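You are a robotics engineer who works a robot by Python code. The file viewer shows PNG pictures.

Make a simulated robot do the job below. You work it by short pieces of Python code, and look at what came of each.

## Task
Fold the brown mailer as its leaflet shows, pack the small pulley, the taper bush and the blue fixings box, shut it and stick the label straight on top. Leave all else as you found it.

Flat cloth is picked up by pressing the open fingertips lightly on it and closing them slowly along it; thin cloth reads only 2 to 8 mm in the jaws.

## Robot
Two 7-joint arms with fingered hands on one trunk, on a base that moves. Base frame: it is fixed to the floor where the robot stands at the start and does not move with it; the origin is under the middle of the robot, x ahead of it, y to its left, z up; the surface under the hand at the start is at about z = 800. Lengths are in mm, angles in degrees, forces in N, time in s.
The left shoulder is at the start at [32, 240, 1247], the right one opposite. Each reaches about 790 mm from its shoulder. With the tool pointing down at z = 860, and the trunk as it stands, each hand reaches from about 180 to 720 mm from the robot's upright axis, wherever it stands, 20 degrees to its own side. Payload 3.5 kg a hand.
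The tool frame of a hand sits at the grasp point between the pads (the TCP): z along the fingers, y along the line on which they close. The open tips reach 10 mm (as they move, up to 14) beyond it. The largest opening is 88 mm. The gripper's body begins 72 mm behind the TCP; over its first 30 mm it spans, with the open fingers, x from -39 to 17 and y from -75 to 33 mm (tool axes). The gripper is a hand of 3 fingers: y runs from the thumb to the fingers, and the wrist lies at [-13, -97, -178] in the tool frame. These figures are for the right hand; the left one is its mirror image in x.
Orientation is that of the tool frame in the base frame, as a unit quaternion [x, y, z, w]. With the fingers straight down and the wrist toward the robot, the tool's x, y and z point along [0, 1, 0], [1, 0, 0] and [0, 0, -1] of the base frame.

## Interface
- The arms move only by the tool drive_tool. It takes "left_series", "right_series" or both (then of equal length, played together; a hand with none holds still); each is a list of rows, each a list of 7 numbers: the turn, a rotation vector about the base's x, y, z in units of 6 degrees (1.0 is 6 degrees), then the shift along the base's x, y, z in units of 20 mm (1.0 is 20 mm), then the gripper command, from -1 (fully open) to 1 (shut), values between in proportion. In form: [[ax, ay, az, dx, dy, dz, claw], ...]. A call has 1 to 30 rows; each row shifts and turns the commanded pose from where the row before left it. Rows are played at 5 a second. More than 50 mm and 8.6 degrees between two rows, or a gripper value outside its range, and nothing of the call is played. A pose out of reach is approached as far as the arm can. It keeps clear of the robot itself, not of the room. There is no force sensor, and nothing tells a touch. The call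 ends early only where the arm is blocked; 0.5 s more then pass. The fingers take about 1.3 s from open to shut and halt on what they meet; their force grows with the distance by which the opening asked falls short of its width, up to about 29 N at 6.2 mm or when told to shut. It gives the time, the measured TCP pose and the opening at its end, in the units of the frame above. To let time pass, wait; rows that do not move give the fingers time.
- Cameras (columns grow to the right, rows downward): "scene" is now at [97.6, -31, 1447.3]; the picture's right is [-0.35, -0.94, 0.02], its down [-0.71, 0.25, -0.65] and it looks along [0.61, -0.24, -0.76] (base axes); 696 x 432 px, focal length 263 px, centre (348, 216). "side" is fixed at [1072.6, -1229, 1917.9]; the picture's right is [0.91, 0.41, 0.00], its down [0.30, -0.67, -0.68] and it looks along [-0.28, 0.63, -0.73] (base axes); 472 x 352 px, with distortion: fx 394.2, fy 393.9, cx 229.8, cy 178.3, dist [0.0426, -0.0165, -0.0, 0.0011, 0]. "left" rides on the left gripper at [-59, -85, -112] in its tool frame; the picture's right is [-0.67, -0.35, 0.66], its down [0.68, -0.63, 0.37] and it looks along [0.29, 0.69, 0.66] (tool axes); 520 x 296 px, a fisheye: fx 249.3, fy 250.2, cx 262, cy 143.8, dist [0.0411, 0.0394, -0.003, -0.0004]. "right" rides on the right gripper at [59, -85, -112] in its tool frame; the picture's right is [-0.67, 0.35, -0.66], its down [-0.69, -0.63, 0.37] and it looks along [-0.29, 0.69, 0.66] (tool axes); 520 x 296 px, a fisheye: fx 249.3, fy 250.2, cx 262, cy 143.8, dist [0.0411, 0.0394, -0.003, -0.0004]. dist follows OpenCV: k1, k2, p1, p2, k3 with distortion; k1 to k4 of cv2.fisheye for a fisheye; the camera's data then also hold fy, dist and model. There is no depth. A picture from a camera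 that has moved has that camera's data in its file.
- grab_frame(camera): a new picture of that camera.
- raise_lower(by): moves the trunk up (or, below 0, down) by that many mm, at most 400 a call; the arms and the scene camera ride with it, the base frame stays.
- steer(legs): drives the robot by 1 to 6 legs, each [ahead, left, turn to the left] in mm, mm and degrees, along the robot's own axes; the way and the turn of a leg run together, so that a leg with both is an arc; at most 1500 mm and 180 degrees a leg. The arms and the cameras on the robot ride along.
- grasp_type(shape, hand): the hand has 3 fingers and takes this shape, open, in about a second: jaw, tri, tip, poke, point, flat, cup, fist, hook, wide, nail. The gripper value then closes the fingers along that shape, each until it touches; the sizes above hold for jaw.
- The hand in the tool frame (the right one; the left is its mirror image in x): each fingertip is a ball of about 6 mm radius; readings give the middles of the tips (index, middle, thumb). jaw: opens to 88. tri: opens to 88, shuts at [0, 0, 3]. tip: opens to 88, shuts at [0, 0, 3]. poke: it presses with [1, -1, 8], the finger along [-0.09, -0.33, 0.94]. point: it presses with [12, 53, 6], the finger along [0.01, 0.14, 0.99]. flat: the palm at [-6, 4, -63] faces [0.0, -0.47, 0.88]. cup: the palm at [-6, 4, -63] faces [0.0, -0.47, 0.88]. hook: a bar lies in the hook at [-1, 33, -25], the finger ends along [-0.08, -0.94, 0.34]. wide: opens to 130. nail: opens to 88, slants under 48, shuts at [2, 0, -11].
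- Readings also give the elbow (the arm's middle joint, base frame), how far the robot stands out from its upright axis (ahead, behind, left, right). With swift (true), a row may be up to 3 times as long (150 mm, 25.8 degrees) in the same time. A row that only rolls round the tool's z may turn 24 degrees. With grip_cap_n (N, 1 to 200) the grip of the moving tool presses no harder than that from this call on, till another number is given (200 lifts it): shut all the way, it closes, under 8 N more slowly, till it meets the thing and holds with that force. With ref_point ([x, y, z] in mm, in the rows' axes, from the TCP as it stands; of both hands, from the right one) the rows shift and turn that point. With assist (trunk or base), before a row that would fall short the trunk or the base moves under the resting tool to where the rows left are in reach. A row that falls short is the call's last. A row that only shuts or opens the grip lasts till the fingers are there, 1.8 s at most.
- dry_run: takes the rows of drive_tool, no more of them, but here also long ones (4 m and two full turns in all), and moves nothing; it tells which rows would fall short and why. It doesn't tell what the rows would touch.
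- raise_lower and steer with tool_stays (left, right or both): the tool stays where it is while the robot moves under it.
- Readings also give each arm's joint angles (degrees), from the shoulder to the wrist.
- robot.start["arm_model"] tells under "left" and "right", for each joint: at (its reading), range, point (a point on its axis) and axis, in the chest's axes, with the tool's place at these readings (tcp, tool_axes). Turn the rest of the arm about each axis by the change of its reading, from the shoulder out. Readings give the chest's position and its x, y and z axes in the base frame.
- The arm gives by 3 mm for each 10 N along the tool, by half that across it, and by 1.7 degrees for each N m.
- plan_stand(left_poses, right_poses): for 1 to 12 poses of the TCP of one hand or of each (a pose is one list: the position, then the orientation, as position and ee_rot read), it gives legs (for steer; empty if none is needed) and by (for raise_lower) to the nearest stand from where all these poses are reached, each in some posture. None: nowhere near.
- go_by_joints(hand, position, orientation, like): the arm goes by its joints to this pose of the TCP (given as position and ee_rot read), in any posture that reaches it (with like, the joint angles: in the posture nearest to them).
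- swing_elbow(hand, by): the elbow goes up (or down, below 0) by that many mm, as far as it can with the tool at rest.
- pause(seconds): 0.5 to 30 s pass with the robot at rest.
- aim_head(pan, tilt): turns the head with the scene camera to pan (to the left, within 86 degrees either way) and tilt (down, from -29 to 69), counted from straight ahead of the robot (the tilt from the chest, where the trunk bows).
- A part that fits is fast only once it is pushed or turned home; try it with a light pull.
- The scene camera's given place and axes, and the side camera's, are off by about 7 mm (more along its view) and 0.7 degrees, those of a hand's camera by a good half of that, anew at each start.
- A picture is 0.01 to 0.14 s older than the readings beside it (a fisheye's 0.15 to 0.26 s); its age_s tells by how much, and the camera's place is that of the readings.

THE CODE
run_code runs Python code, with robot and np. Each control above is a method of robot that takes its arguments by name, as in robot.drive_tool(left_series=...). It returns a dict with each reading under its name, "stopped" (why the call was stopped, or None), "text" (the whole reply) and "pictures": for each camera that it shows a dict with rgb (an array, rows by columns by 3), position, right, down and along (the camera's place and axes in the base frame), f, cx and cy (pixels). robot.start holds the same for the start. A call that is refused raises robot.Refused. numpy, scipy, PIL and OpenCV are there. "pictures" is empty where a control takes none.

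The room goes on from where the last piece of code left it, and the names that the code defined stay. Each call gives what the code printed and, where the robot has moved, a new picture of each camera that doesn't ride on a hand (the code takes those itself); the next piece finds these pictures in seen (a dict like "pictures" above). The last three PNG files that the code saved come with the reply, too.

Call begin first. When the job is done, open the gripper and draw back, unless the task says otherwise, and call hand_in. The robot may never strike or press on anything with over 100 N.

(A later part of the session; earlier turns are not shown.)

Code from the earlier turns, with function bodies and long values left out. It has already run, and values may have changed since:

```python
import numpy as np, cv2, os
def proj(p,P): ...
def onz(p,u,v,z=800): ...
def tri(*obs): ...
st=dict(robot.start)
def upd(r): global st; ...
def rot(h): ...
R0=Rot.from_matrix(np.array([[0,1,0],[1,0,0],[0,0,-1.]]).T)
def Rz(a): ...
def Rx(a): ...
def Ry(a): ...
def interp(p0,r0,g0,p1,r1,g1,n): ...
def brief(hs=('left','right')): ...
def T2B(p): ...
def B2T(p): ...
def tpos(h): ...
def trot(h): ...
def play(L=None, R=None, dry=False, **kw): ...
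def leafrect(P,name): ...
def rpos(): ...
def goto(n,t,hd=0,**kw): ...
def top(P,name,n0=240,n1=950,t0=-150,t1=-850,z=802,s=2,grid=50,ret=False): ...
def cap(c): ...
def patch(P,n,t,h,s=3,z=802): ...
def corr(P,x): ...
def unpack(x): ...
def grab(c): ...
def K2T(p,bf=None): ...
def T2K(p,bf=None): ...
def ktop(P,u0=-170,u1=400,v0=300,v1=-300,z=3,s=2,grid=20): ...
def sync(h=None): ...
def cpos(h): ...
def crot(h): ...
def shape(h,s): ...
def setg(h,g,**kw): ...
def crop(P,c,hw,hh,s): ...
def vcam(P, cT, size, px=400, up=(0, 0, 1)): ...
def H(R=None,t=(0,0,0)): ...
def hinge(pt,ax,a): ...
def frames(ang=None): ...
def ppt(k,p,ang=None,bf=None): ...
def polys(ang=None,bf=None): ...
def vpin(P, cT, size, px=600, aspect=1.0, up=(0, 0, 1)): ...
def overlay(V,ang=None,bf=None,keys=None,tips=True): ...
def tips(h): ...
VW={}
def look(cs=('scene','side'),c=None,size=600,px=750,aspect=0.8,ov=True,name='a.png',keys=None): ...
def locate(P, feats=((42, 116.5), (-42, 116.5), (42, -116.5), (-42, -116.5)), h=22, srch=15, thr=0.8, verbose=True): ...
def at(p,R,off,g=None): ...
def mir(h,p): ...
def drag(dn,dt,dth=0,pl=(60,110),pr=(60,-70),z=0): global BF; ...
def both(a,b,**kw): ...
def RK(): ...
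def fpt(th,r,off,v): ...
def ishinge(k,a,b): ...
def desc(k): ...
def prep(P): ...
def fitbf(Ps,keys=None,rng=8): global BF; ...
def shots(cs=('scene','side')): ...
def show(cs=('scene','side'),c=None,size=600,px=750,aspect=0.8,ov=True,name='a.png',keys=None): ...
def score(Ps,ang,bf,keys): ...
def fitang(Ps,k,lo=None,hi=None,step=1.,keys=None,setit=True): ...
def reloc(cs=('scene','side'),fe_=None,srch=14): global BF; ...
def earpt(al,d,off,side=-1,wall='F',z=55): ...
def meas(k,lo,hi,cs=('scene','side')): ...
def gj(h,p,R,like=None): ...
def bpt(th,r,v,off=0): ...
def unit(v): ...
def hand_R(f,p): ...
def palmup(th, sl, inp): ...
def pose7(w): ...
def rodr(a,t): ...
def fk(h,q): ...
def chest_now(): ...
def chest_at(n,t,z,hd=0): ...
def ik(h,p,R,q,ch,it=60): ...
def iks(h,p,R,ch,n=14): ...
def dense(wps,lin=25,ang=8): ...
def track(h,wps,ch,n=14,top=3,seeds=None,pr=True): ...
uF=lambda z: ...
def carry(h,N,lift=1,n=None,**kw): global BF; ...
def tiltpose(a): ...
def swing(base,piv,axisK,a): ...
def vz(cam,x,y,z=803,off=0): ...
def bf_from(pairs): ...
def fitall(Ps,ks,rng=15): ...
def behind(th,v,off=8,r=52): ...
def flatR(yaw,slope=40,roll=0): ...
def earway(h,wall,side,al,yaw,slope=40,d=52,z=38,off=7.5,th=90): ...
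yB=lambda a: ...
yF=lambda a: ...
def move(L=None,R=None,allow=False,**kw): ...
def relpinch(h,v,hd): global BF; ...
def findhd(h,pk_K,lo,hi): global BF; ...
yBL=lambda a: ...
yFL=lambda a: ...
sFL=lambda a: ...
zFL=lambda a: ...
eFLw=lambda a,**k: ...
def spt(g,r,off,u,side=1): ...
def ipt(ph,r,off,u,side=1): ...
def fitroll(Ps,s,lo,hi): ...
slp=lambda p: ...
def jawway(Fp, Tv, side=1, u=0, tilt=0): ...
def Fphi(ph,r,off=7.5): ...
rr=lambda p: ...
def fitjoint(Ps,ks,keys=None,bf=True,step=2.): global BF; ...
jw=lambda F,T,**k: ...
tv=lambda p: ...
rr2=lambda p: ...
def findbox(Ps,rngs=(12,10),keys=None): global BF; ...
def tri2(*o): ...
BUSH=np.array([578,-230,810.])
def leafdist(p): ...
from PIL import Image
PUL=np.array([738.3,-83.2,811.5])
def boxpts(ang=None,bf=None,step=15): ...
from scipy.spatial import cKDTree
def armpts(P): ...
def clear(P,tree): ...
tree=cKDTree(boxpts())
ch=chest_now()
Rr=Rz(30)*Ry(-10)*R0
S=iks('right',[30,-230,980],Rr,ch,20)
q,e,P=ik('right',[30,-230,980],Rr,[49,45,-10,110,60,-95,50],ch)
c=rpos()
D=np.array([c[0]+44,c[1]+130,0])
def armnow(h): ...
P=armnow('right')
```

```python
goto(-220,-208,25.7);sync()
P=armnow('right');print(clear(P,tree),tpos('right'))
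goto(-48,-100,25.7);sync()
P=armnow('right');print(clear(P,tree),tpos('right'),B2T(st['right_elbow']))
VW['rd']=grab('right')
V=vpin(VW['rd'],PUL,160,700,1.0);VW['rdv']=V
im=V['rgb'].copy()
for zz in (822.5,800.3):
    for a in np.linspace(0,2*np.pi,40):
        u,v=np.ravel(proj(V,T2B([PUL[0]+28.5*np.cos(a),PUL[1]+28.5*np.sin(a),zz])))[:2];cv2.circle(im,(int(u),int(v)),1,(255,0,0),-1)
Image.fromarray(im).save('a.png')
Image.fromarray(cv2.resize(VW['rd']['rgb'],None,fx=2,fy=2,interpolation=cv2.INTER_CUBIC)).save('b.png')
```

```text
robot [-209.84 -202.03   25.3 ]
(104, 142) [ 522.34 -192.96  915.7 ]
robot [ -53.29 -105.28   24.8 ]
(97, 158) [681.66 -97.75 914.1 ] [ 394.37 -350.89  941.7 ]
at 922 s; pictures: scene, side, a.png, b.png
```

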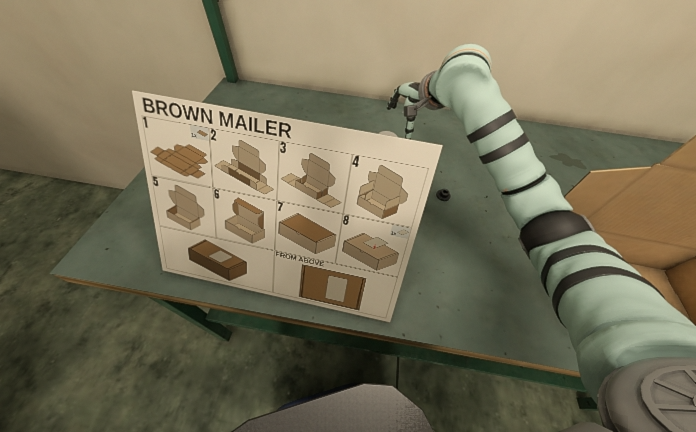

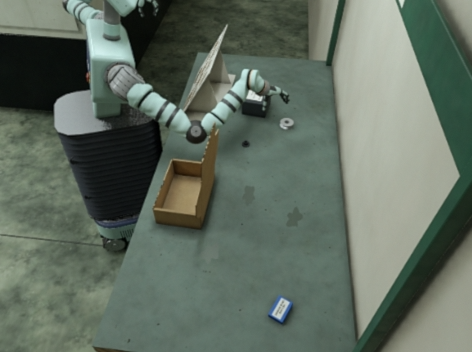

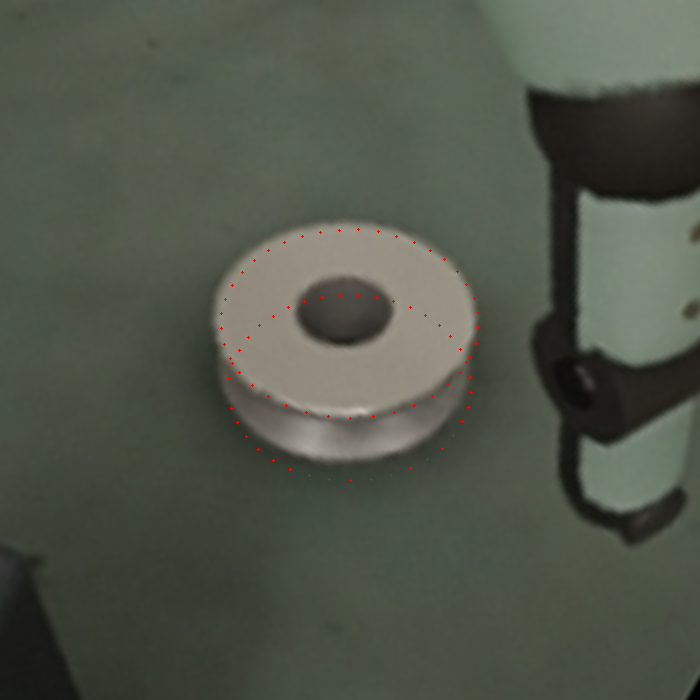

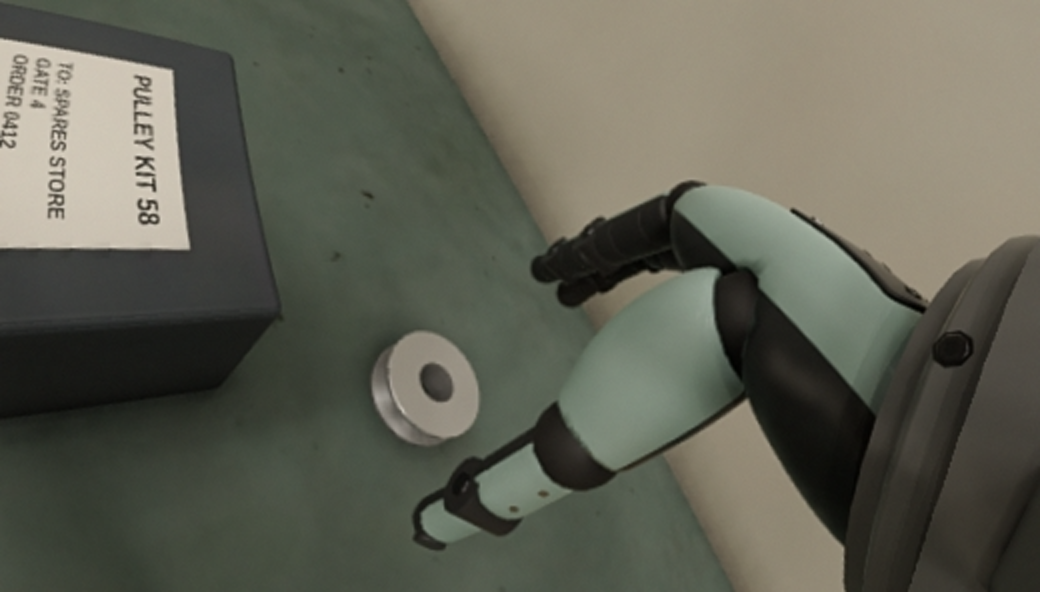

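```python
print(B2T(onz(V,345,318,817)),B2T(onz(V,345,462,800.3)),B2T(onz(V,345,416,817)),B2T(onz(V,214,318,817)),B2T(onz(V,476,318,817)))
PUL=np.array([743.5,-81,809])
Rp=Rz(28)*R0
move(R=[([743.5,-81,865],Rp,-0.85)],free=True)
P=armnow('right');print(clear(P,tree),st['right_joint angles']);print(tips('right'))
def circ(im,V,c,r,zs,col=(255,0,0)):
    for zz in zs:
        for a in np.linspace(0,2*np.pi,48):
            u,v=np.ravel(proj(V,T2B([c[0]+r*np.cos(a),c[1]+r*np.sin(a),zz])))[:2];cv2.circle(im,(int(round(u)),int(round(v))),1,col,-1)
VW['re']=grab('right')
V=vpin(VW['re'],PUL,160,700,1.0);VW['rev']=V
im=V['rgb'].copy();circ(im,V,PUL,30,(817,800.3))
Image.fromarray(im).save('a.png')
```

```text
[743.07 -81.7  817.  ] [714.9  -83.84 800.3 ] [714.69 -83.91 817.  ] [740.83 -51.94 817.  ] [ 745.3  -111.46  817.  ]
right at [743.8 -82.3 863.8] err [ 0.3 -1.3 -1.2] rot 0.1 w 79.7 elb [ 423. -281.  979.]
(134, 152) [68.5, 38.0, -15.1, 55.3, 63.2, -83.2, 30.0]
[[ 782.24  -55.92  860.61]
 [ 789.77  -68.    861.52]
 [ 702.71 -103.81  862.39]]
at 923 s; pictures: scene, side, a.png
```

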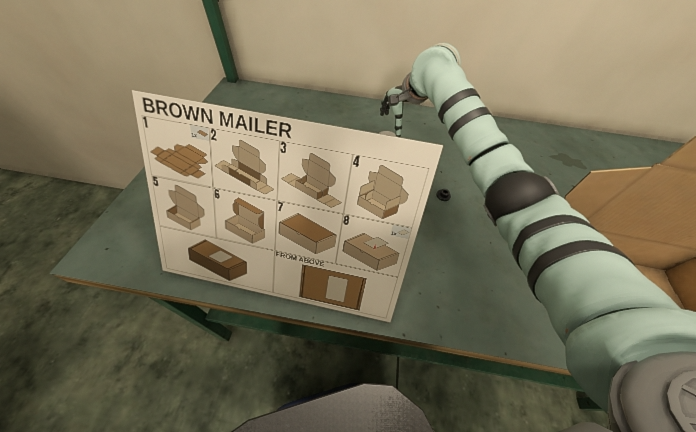

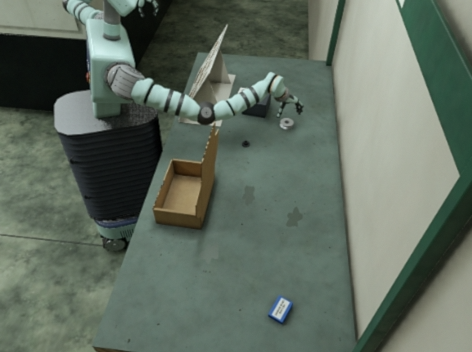

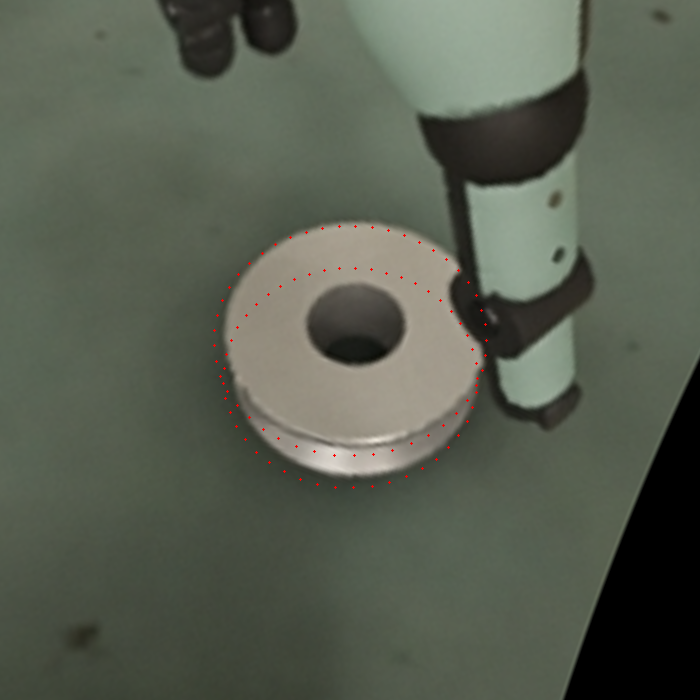

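```python
move(R=[([744.5,-81.5,830],Rp,-0.85)],free=True,lin=20)
move(R=[([744.5,-81.5,812],Rp,-0.85)],lin=9)
print(tips('right'))
r=setg('right',1,grip_cap_n=22);print(st['right_width'],tips('right'))
move(R=[([744.5,-81.5,835],Rp,1)],lin=8)
print(st['right_width'])
look(('right','side'),c=np.array([744,-81,825]),size=(170,300),ov=False)
```

```text
right at [745.3 -82.2 830.3] err [ 0.8 -0.7  0.3] rot 0.2 w 79.6 elb [ 414. -275.  970.]
right at [744.2 -79.2 812.2] err [-0.3  2.3  0.2] rot 0.2 w 79.6 elb [ 413. -275.  963.]
[[ 782.69  -52.88  809.13]
 [ 790.19  -64.97  810.05]
 [ 703.06 -100.62  810.66]]
51.9 [[769.41 -60.15 809.31]
 [776.75 -73.01 809.04]
 [714.37 -94.71 810.07]]
right at [743.7 -80.7 836.6] err [-0.8  0.8  1.6] rot 0.3 w 46.5 elb [ 414. -277.  971.]
46.5
at 927 s; pictures: scene, side, a.png
```

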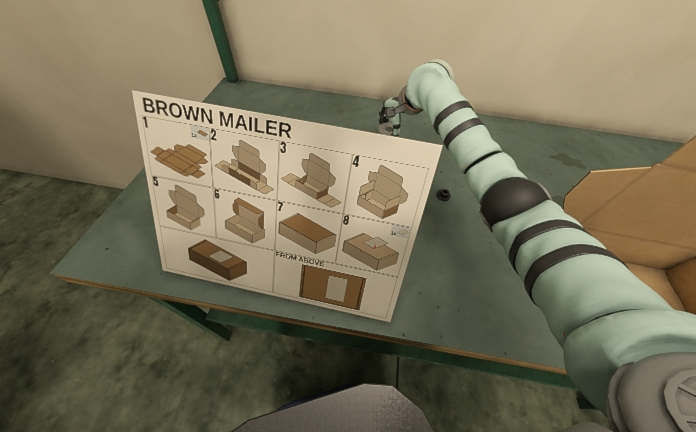

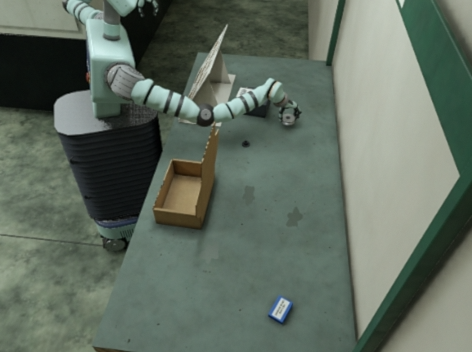

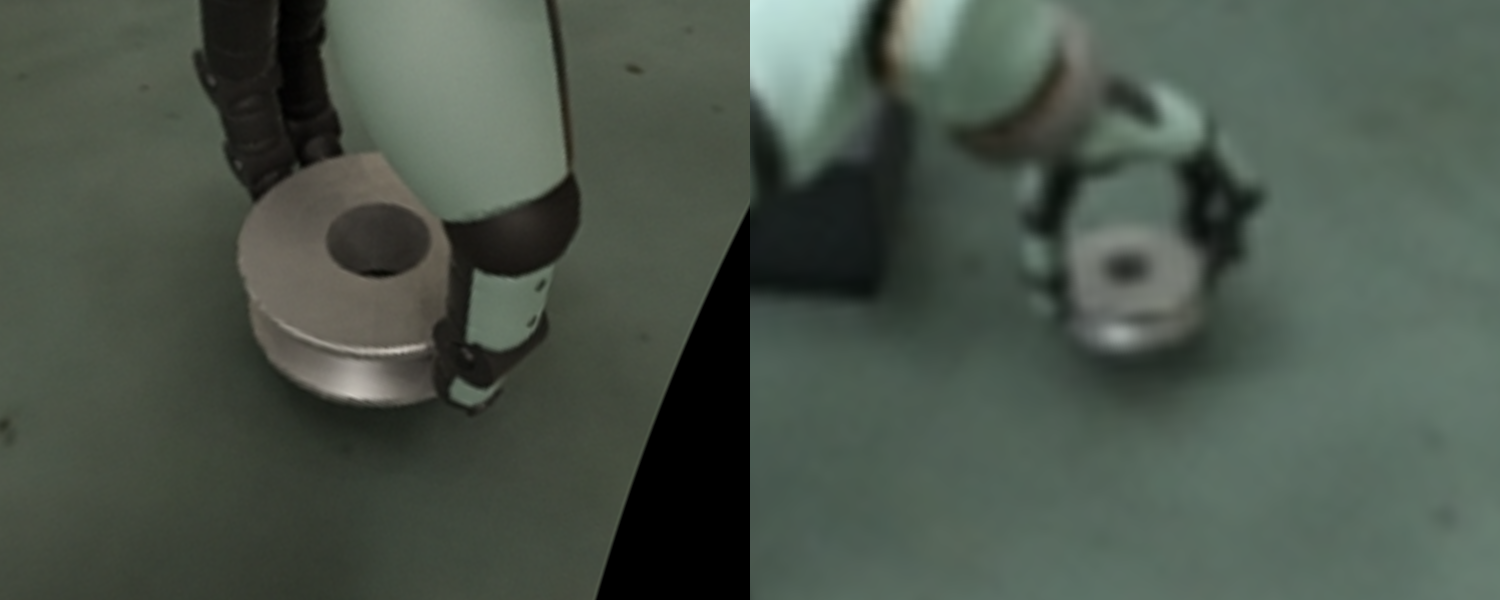

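```python
move(R=[([700,-105,925],Rp,1)],lin=15)
print(st['right_width'],tips('right'))
P=armnow('right');print(clear(P,tree),st['right_joint angles'])
D=np.array([-220+53,-208+105,0]);print([clear(P+D*f,tree) for f in (0.3,0.6,1)])
D2=np.array([-540+53,-364+105,0]);print([clear(P+D+(D2-D)*f,tree) for f in (0.3,0.6,1)])
```

```text
right at [ 699.1 -104.2  927.5] err [-0.9  0.8  2.5] rot 0.3 w 46.3 elb [ 417. -319.  977.]
46.3 [[ 724.17  -84.79  924.58]
 [ 731.85  -97.8   924.39]
 [ 670.66 -119.57  924.22]]
(103, 164) [63.7, 44.2, -11.1, 76.3, 73.1, -101.7, 44.3]
[(110, 153), (119, 148), (123, 151)]
[(175, 196), (227, 275), (296, 394)]
at 929 s; pictures: scene, side
```

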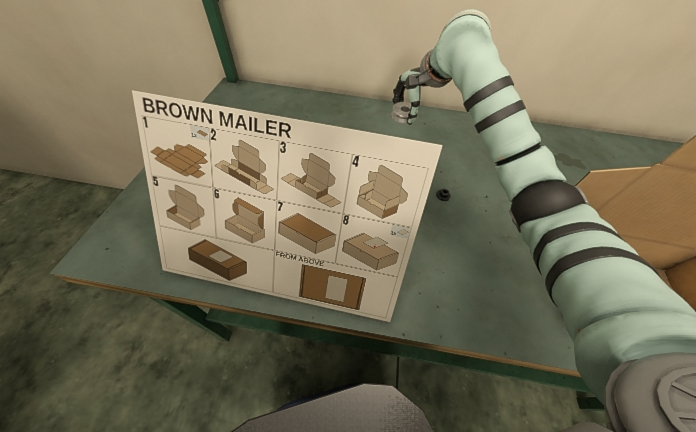

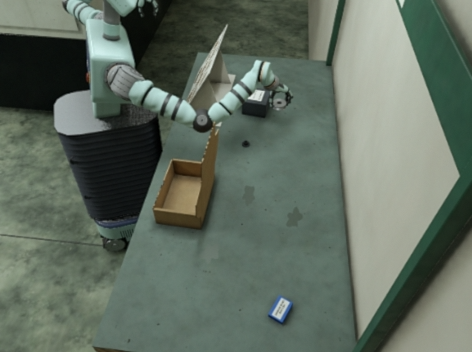

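```python
goto(-220,-208,25);sync()
goto(-380,-290,25);sync()
print(tpos('right'),st['right_width'])
move(R=[([365,-290,940],Rz(15)*R0,1)],lin=15)
c=rpos();tgt=K2T([-5,52,130]);print(tgt)
goto(c[0]+30,c[1]+(tgt[1]-tpos('right')[1]),25);sync()
print(tpos('right'),st['right_width'])
Ps=shots(('scene','side','right'))
show(('scene','right'),size=(500,400))
```

```text
robot [-220.63 -207.93   24.5 ]
robot [-384.3  -290.93   24.6 ]
[ 367.75 -296.54  926.8 ] 46.3
right at [ 364.  -291.8  939.6] err [-1.  -1.8 -0.4] rot 0.4 w 46.3 elb [  85. -500.  985.]
[ 392.88 -517.01  930.  ]
robot [-351.87 -515.67   24.4 ]
[ 394.4  -512.91  940.1 ] 46.3
at 936 s; pictures: scene, side, a.png
```

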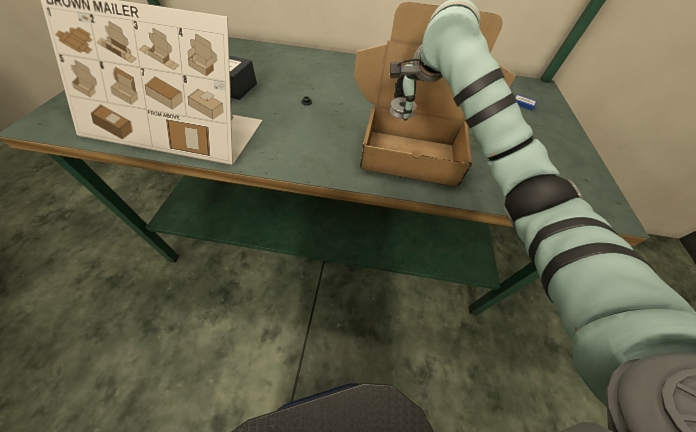

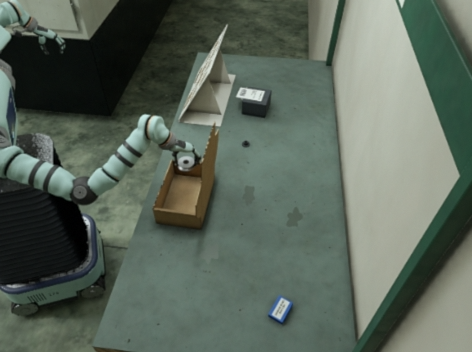

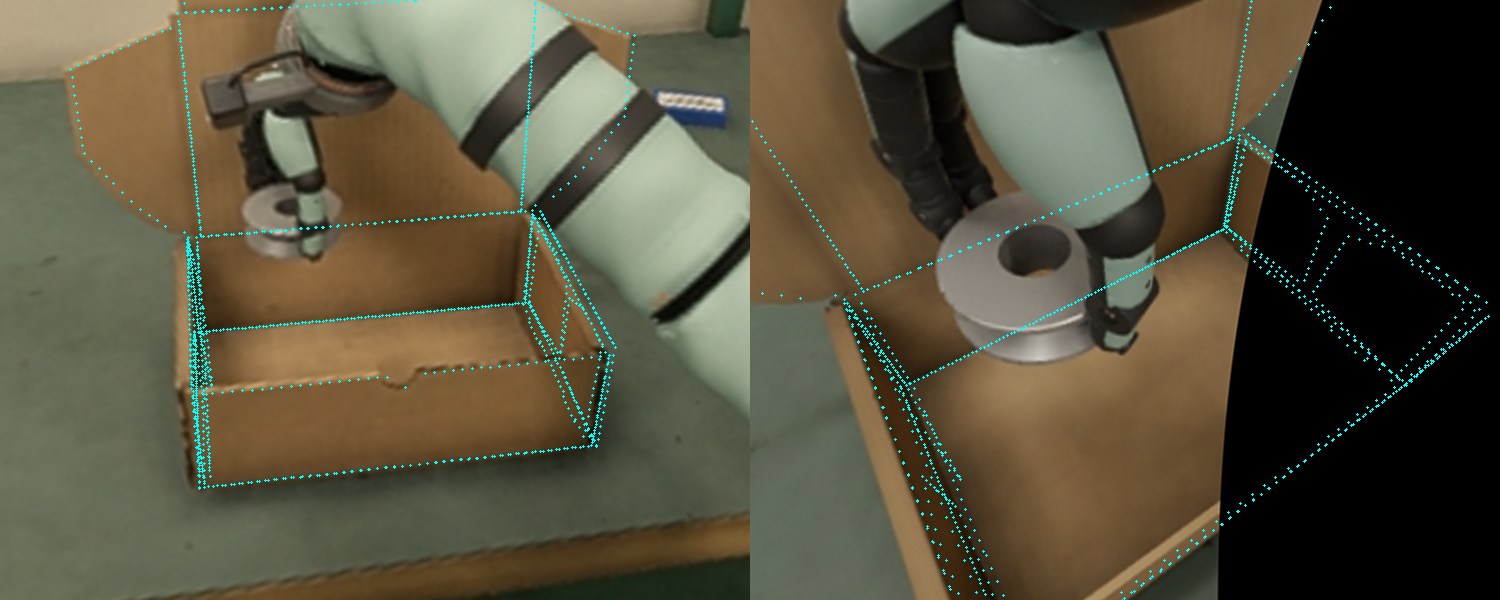

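```python
Rq=Rz(12)*R0
p=K2T([2,50,0])
move(R=[([p[0],p[1],860],Rq,1)],lin=20,free=True)
move(R=[([p[0],p[1],822],Rq,1)],lin=12,free=True)
move(R=[([p[0],p[1],815],Rq,1)],lin=4)
print(st['right_width'],tips('right'))
setg('right',-0.7);print(st['right_width'],tips('right'))
move(R=[([p[0],p[1],840],Rq,-0.7)],lin=10)
move(R=[([p[0]-8,p[1],940],Rq,-0.7)],lin=25)
look(('scene','right'),size=(400,400))
```

```text
right at [ 401.3 -519.2  860.9] err [ 1.5 -0.   0.9] rot 0.4 w 46.4 elb [  99. -732.  947.]
right at [ 397.2 -519.7  820.7] err [-2.6 -0.5 -1.3] rot 0.4 w 46.3 elb [  86. -733.  931.]
right at [ 398.7 -519.   814.4] err [-1.1  0.2 -0.6] rot 0.4 w 46.3 elb [  89. -732.  931.]
46.3 [[ 428.16 -507.24  811.41]
 [ 430.67 -520.2   811.59]
 [ 367.14 -525.93  811.16]]
76.3 [[ 440.02 -503.44  810.14]
 [ 441.72 -518.32  810.55]
 [ 353.92 -528.7   811.02]]
right at [ 397.9 -518.5  839.4] err [-2.   0.7 -0.6] rot 0.4 w 76.4 elb [  91. -730.  940.]
right at [ 393.4 -520.   940. ] err [ 1.5 -0.8  0. ] rot 0.4 w 76.4 elb [ 112. -723.  981.]
at 943 s; pictures: scene, side, a.png
```

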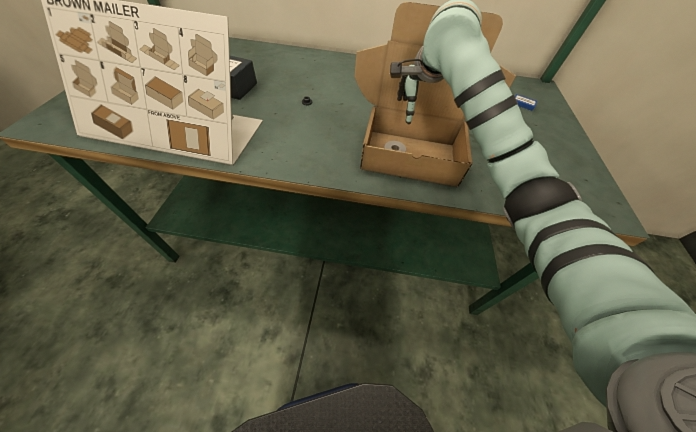

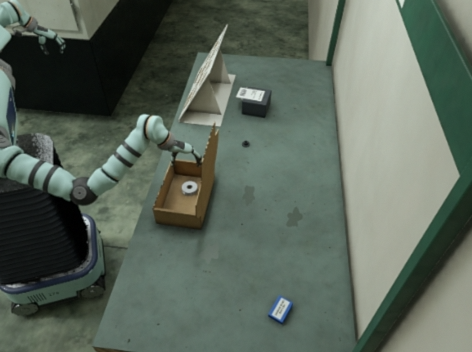

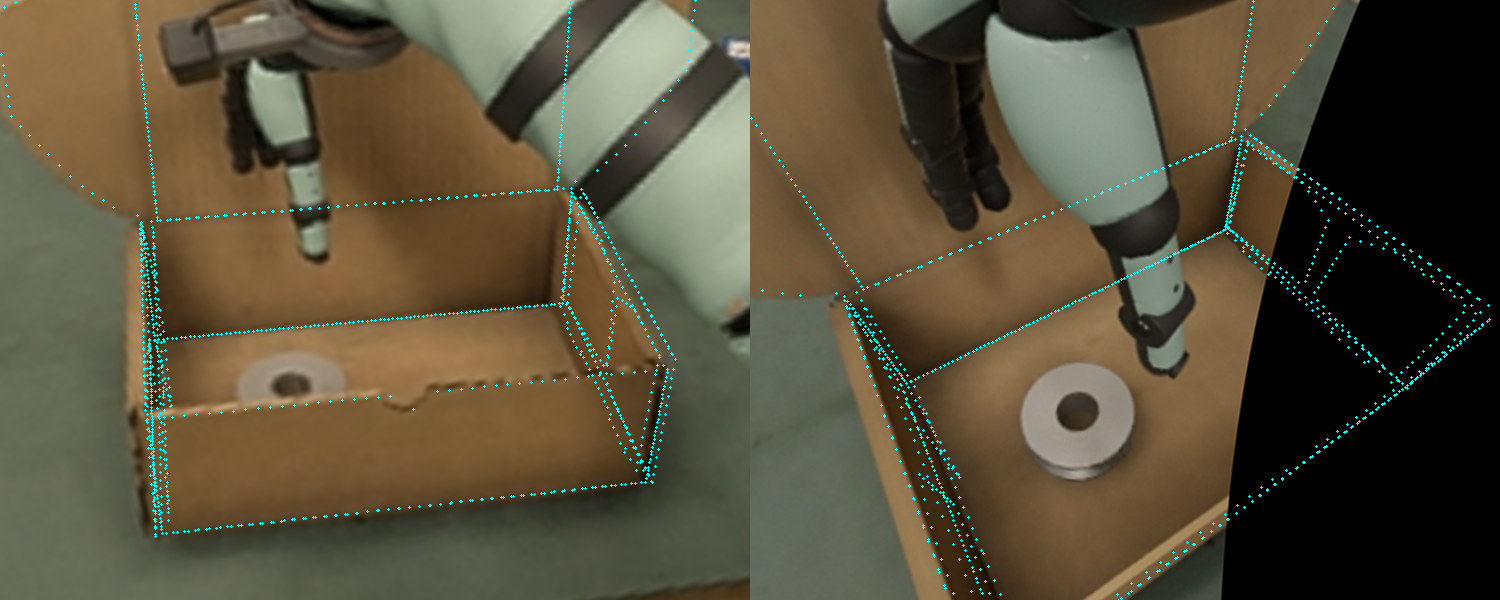

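```python
ims=[]
for k in ['ra','rb']:
    V=vpin(VW[k],BUSH,90,600,1.0);VW[k+'v']=V;ims.append(V['rgb'])
Image.fromarray(np.clip(np.hstack(ims)*1.6,0,255).astype(np.uint8)).save('a.png')
q0=np.array(st['right_joint angles'])
for stand in [(-170,-230,25),(-190,-150,25),(-200,-100,25),(-180,-100,15),(-150,-150,25)]:
    ch=chest_at(stand[0],stand[1],1085,stand[2]);o=[]
    for z in (940,812):
        q,e,P=ik('right',[577,-229,z],Rz(15)*R0,q0,ch);o.append((round(e),int(q[3]),P[3].round(0),clear(P,tree)))
    print(stand,o)
```

```text
(-170, -230, 25) [(0, 78, array([ 298., -435.,  981.]), (106, 170)), (0, 74, array([ 270., -444.,  926.]), (64, 179))]
(-190, -150, 25) [(0, 76, array([ 270., -401.,  984.]), (125, 170)), (0, 73, array([ 243., -407.,  932.]), (94, 179))]
(-200, -100, 25) [(0, 73, array([ 254., -375.,  989.]), (141, 167)), (0, 70, array([ 228., -380.,  937.]), (117, 177))]
(-180, -100, 15) [(0, 69, array([ 252., -377.,  994.]), (142, 167)), (0, 65, array([ 227., -379.,  940.]), (117, 177))]
(-150, -150, 25) [(0, 89, array([ 297., -421.,  967.]), (95, 170)), (0, 86, array([ 263., -431.,  916.]), (64, 179))]
at 943 s; pictures: a.png
```

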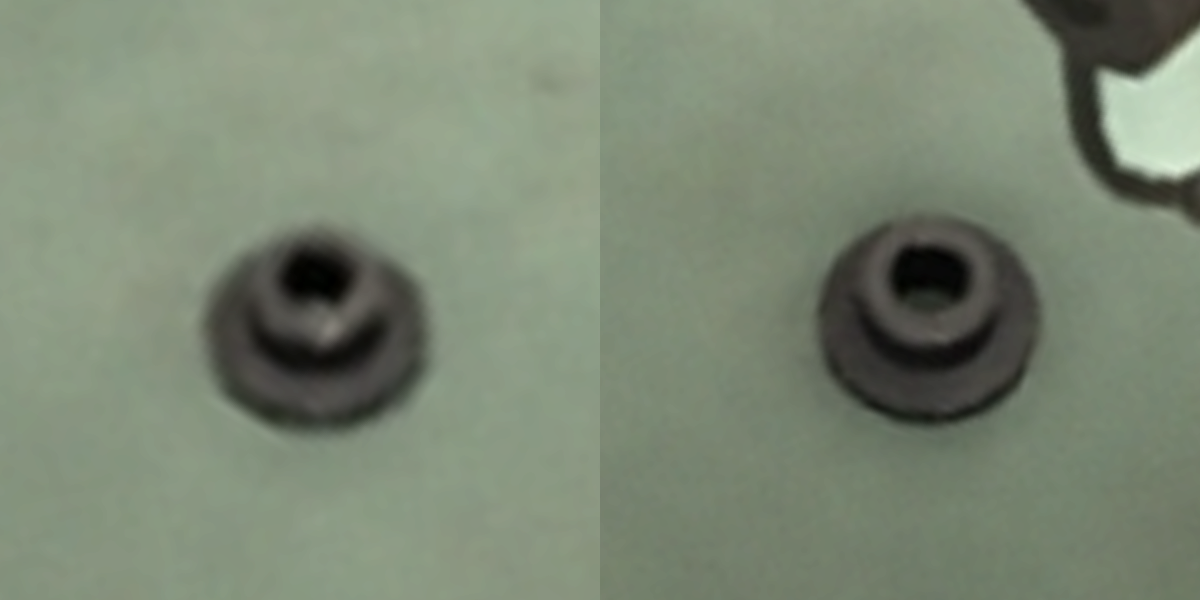

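```python
X,res=tri((VW['rav'],318,281),(VW['rbv'],330,279));print(B2T(X),res)
for k,u,v in (('rav',318,330),('rbv',330,318)): print(B2T(onz(VW[k],u,v,804)))
print(B2T(onz(VW['rbv'],220,318,804)),B2T(onz(VW['rbv'],440,318,804)),B2T(onz(VW['rbv'],262,279,818)),B2T(onz(VW['rbv'],396,279,818)))
c=rpos();h=tpos('right')
goto(c[0],c[1]+(-285-h[1]),25);sync()
goto(c[0]+150,c[1]+(-255-h[1]),25);sync()
print(tpos('right'),clear(armnow('right'),tree))
goto(-200,-110,25,tool_stays='right');sync()
print(tpos('right'),clear(armnow('right'),tree),st['right_joint angles'])
```

```text
[ 575.08 -233.49  819.8 ] [0.7, 0.7]
[ 577.14 -232.84  804.  ]
[ 577.34 -234.54  804.  ]
[ 580.03 -217.94  804.  ] [ 574.65 -251.13  804.  ] [ 578.12 -224.4   818.  ] [ 574.99 -243.72  818.  ]
robot [-355.93 -281.2    24.3 ]
robot [-199.19 -248.27   24.4 ]
[ 545.84 -254.74  940.7 ] (114, 174)
robot [-197.9 -115.6   24.2]
[ 548.74 -258.71  940.  ] (129, 178) [51.3, 56.1, -0.2, 84.9, 77.2, -107.8, 53.8]
at 951 s; pictures: scene, side
```

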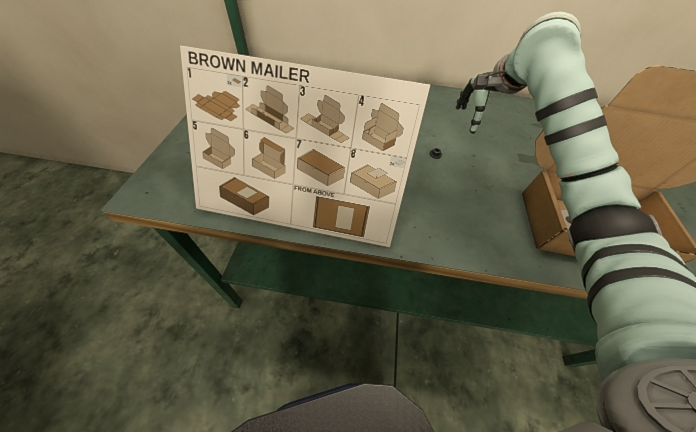

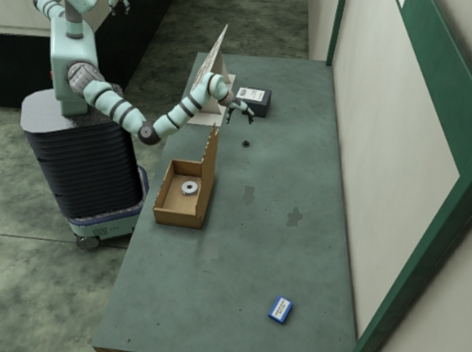

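```python
BUSH=np.array([577,-234,810.])
Rq=Rz(14)*R0
move(R=[([577,-233,900],Rq,-0.2),([577,-233,850],Rq,-0.2)],free=True,lin=20)
print(clear(armnow('right'),tree),tips('right'))
VW['rf']=grab('right')
V=vpin(VW['rf'],BUSH,120,700,1.0);VW['rfv']=V
im=np.clip(V['rgb']*1.5,0,255).astype(np.uint8);circ(im,V,BUSH,17,(804,));circ(im,V,BUSH,10,(818,),(0,255,255))
Image.fromarray(im).save('a.png')
```

```text
right at [ 576.  -230.3  850.3] err [-1.   2.7  0.3] rot 0.3 w 52.8 elb [ 233. -388.  941.]
(116, 167) [[ 605.87 -217.73  847.5 ]
 [ 609.34 -230.57  847.05]
 [ 543.38 -238.32  847.22]]
at 953 s; pictures: scene, side, a.png
```

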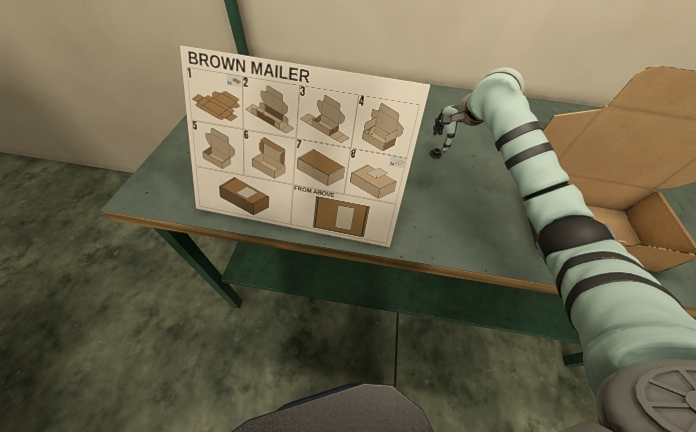

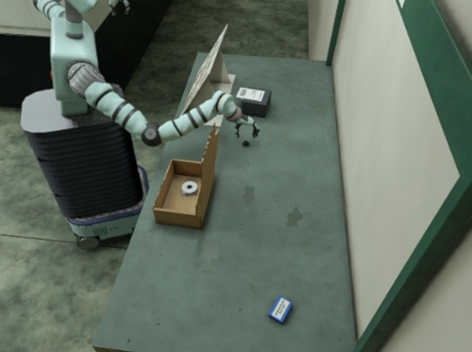

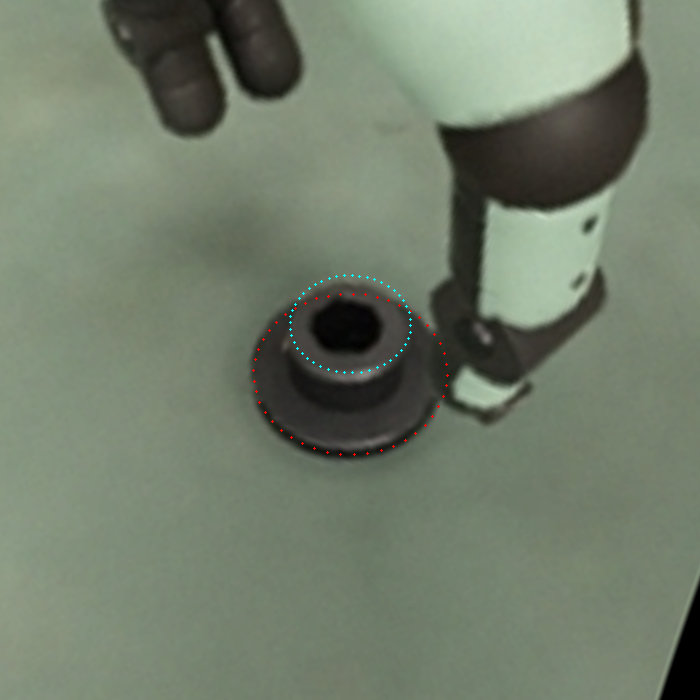

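```python
move(R=[([576.2,-232.2,828],Rq,-0.2)],free=True,lin=12)
move(R=[([576.2,-232.2,815],Rq,-0.2)],lin=7)
print(tips('right'))
r=setg('right',1,grip_cap_n=12);print(st['right_width'],tips('right'))
move(R=[([576.2,-232.2,840],Rq,1)],lin=8)
print(st['right_width'])
look(('right','side'),c=np.array([576,-233,830]),size=(120,300),ov=False)
```

```text
right at [ 577.1 -229.1  827.8] err [ 0.9  3.1 -0.2] rot 0.3 w 52.8 elb [ 232. -385.  935.]
right at [ 575.7 -232.5  814.3] err [-0.5 -0.3 -0.7] rot 0.3 w 52.8 elb [ 230. -388.  931.]
[[ 605.44 -219.71  811.35]
 [ 608.99 -232.53  810.91]
 [ 543.1  -240.76  811.37]]
17.4 [[ 579.83 -226.46  811.71]
 [ 595.09 -236.62  811.23]
 [ 565.66 -234.07  812.82]]
right at [ 577.1 -233.1  838.5] err [ 0.9 -0.9 -1.5] rot 0.3 w 0.0 elb [ 234. -390.  941.]
0.0
at 959 s; pictures: scene, side, a.png
```

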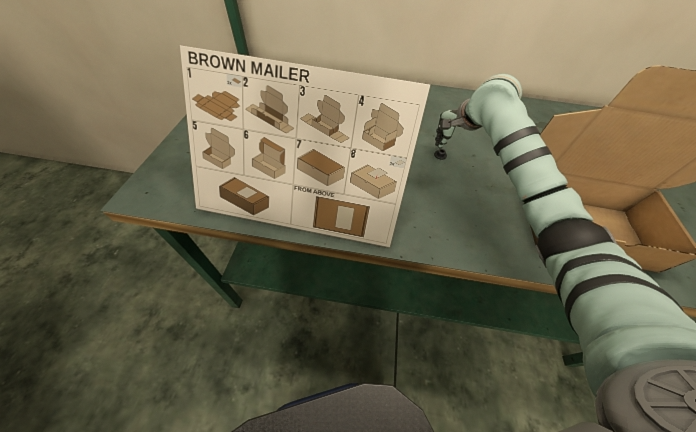

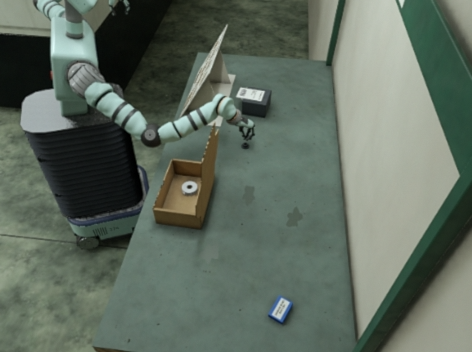

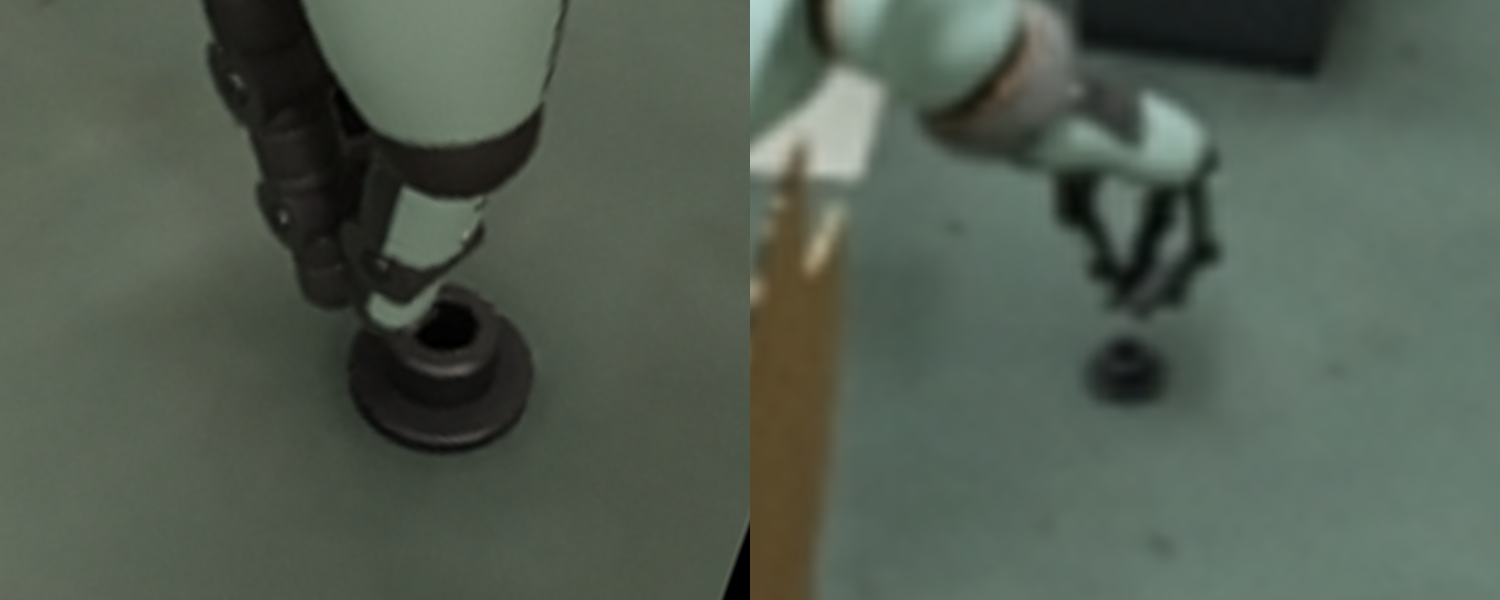

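```python
def tl(h='right'): return (trot(h).inv().apply(tips(h)-tpos(h))).round(1)
move(R=[([576.2,-240,850],Rq,0.2)],free=True,lin=12)
print('jaw',st['right_width'],tl().tolist())
shape('right','tri');sync()
for g in (0.2,0.55):
    setg('right',g);print('tri',g,st['right_width'],tl().tolist())
shape('right','tip');sync()
for g in (0.55,0.1):
    setg('right',g);print('tip',g,st['right_width'],tl().tolist())
VW['rf']=grab('right')
V=vpin(VW['rf'],np.array([576,-242,825.]),130,800,1.0);VW['rfv']=V
im=np.clip(V['rgb']*1.5,0,255).astype(np.uint8)
for t in tips('right'):
    u,v=np.ravel(proj(V,T2B(t)))[:2];d=np.linalg.norm(T2B(t)-V['position']);cv2.circle(im,(int(u),int(v)),int(6*V['f']/d),(255,255,0),1)
Image.fromarray(im).save('a.png')
```

```text
right at [ 576.3 -238.3  849.8] err [ 0.1  1.7 -0.2] rot 0.3 w 26.9 elb [ 234. -393.  943.]
jaw 26.9 [[5.9, 22.3, 3.2], [-8.7, 21.5, 3.1], [-0.1, -21.5, 1.7]]
tri 0.2 35.2 [[6.4, 21.6, 2.8], [-6.9, 22.4, 3.4], [0.3, -22.2, 2.5]]
tri 0.55 20.4 [[6.7, 14.4, 2.9], [-7.4, 14.8, 3.1], [0.0, -14.4, 1.5]]
tip 0.55 20.8 [[0.6, 14.0, 3.1], [-7.0, -2.8, -40.4], [-0.1, -16.2, 2.3]]
tip 0.1 38.7 [[0.9, 26.1, 3.0], [-6.9, -3.4, -39.6], [-0.5, -26.3, 2.5]]
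at 967 s; pictures: scene, side, a.png
```

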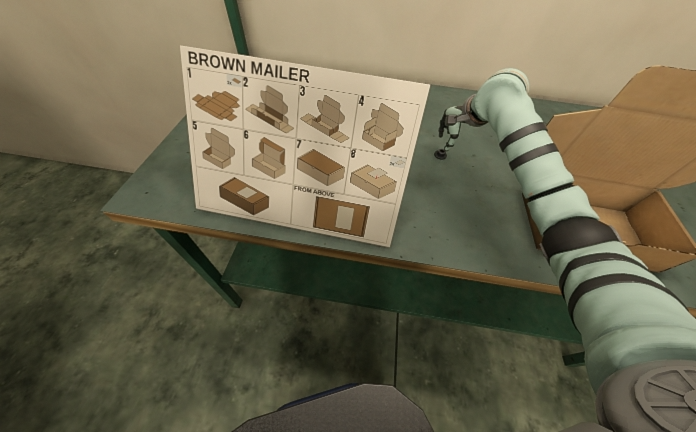

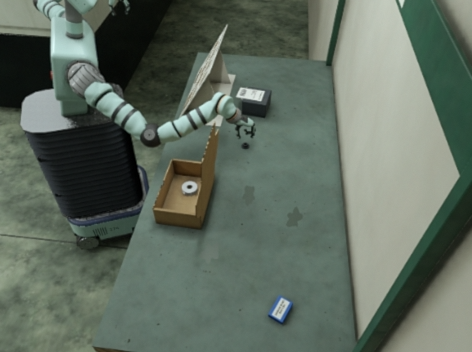

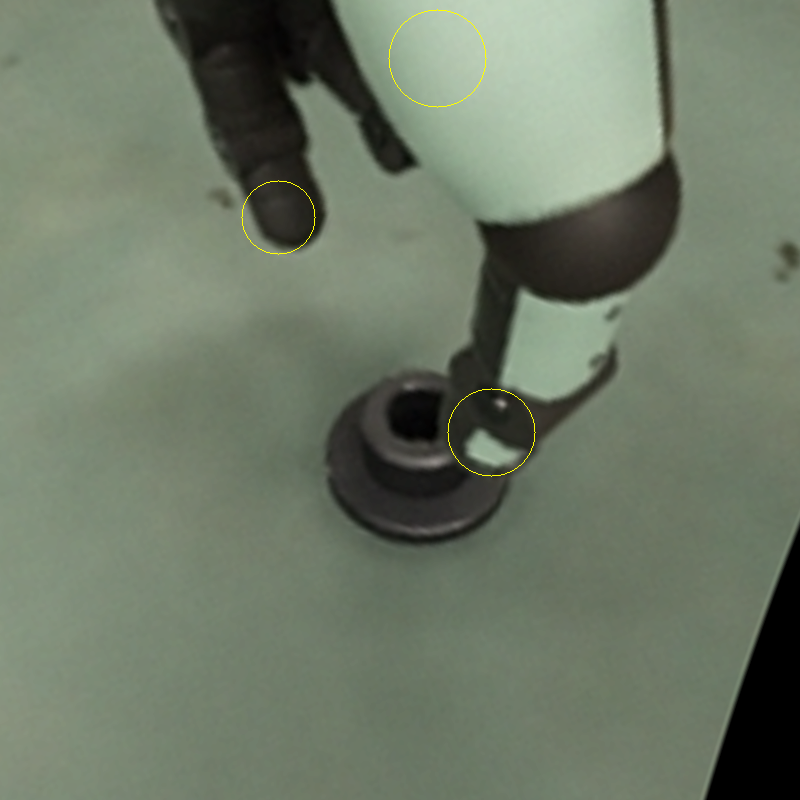

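```python
a=B2T(onz(V,414,418,817.5));b=B2T(onz(V,417,460,804));print(a,b)
shape('right','tri');sync()
c=(a+b)/2+np.array([0,0.7,0])
move(R=[([c[0],c[1],830],Rq,0.1)],free=True,lin=12)
move(R=[([c[0],c[1],814.6],Rq,0.1)],lin=6)
print(tpos('right'),tips('right'))
VW['rf']=grab('right')
V=vpin(VW['rf'],np.array([c[0],c[1],812.]),90,800,1.0);VW['rfv']=V
im=np.clip(V['rgb']*1.5,0,255).astype(np.uint8)
for t in tips('right'):
    u,v=np.ravel(proj(V,T2B(t)))[:2];d=np.linalg.norm(T2B(t)-V['position']);cv2.circle(im,(int(u),int(v)),int(6*V['f']/d),(255,255,0),1)
circ(im,V,tpos('right'),17,(804,));circ(im,V,tpos('right'),10,(817.5,),(0,255,255))
Image.fromarray(im).save('a.png')
```

```text
[ 576.93 -244.89  817.5 ] [ 577.24 -245.75  804.  ]
right at [ 577.6 -246.1  829.6] err [ 0.6 -1.5 -0.4] rot 0.4 w 49.1 elb [ 227. -396.  936.]
right at [ 576.8 -247.9  815.7] err [-0.3 -3.2  1.1] rot 0.3 w 38.2 elb [ 222. -398.  931.]
[ 576.82 -247.86  815.7 ] [[ 599.02 -234.67  812.47]
 [ 603.27 -248.14  812.31]
 [ 552.22 -254.96  811.91]]
at 971 s; pictures: scene, side, a.png
```

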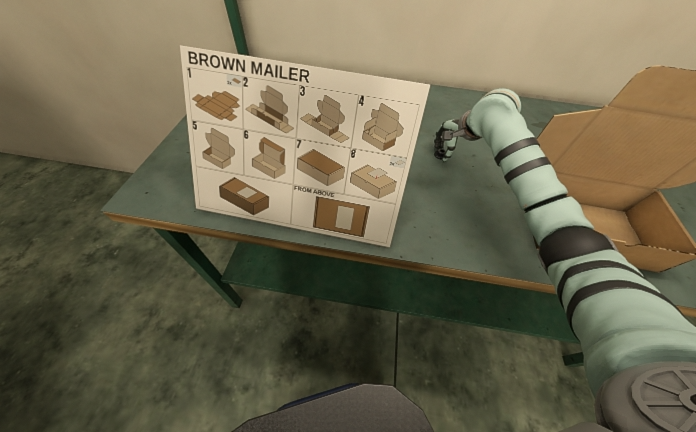

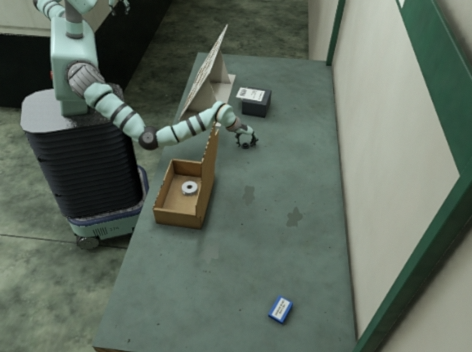

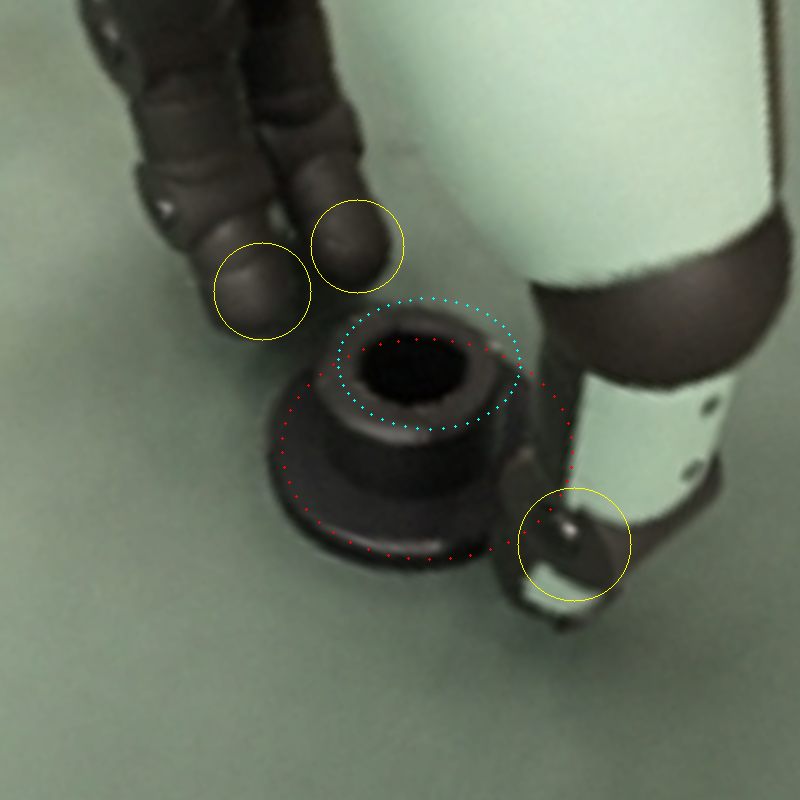

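```python
r=setg('right',0.5,grip_cap_n=10);print(st['right_width'],tl().tolist())
r=setg('right',0.70);print(st['right_width'],tl().tolist())
upd(robot.pause(seconds=0.5));print(st['right_width'],tl().tolist())
p=cpos('right')
move(R=[(p+[0,0,12],Rq,0.70)],lin=4)
print(st['right_width'],tl().tolist())
look(('right','side'),c=np.array([577,-246,822]),size=(110,300),ov=False)
```

```text
21.6 [[7.1, 15.6, 3.4], [-6.5, 17.6, 3.2], [0.0, -14.1, 2.4]]
18.2 [[6.6, 13.4, 3.5], [-6.6, 14.0, 2.9], [1.0, -13.2, 2.8]]
17.9 [[6.6, 13.4, 3.5], [-8.4, 13.7, 3.0], [1.0, -13.2, 2.8]]
right at [ 577.3 -245.1  826.5] err [ 0.2 -0.5 -0.1] rot 0.5 w 17.9 elb [ 228. -396.  938.]
17.9 [[6.6, 13.4, 3.5], [-8.4, 13.7, 3.0], [1.0, -13.2, 2.8]]
at 975 s; pictures: scene, side, a.png
```

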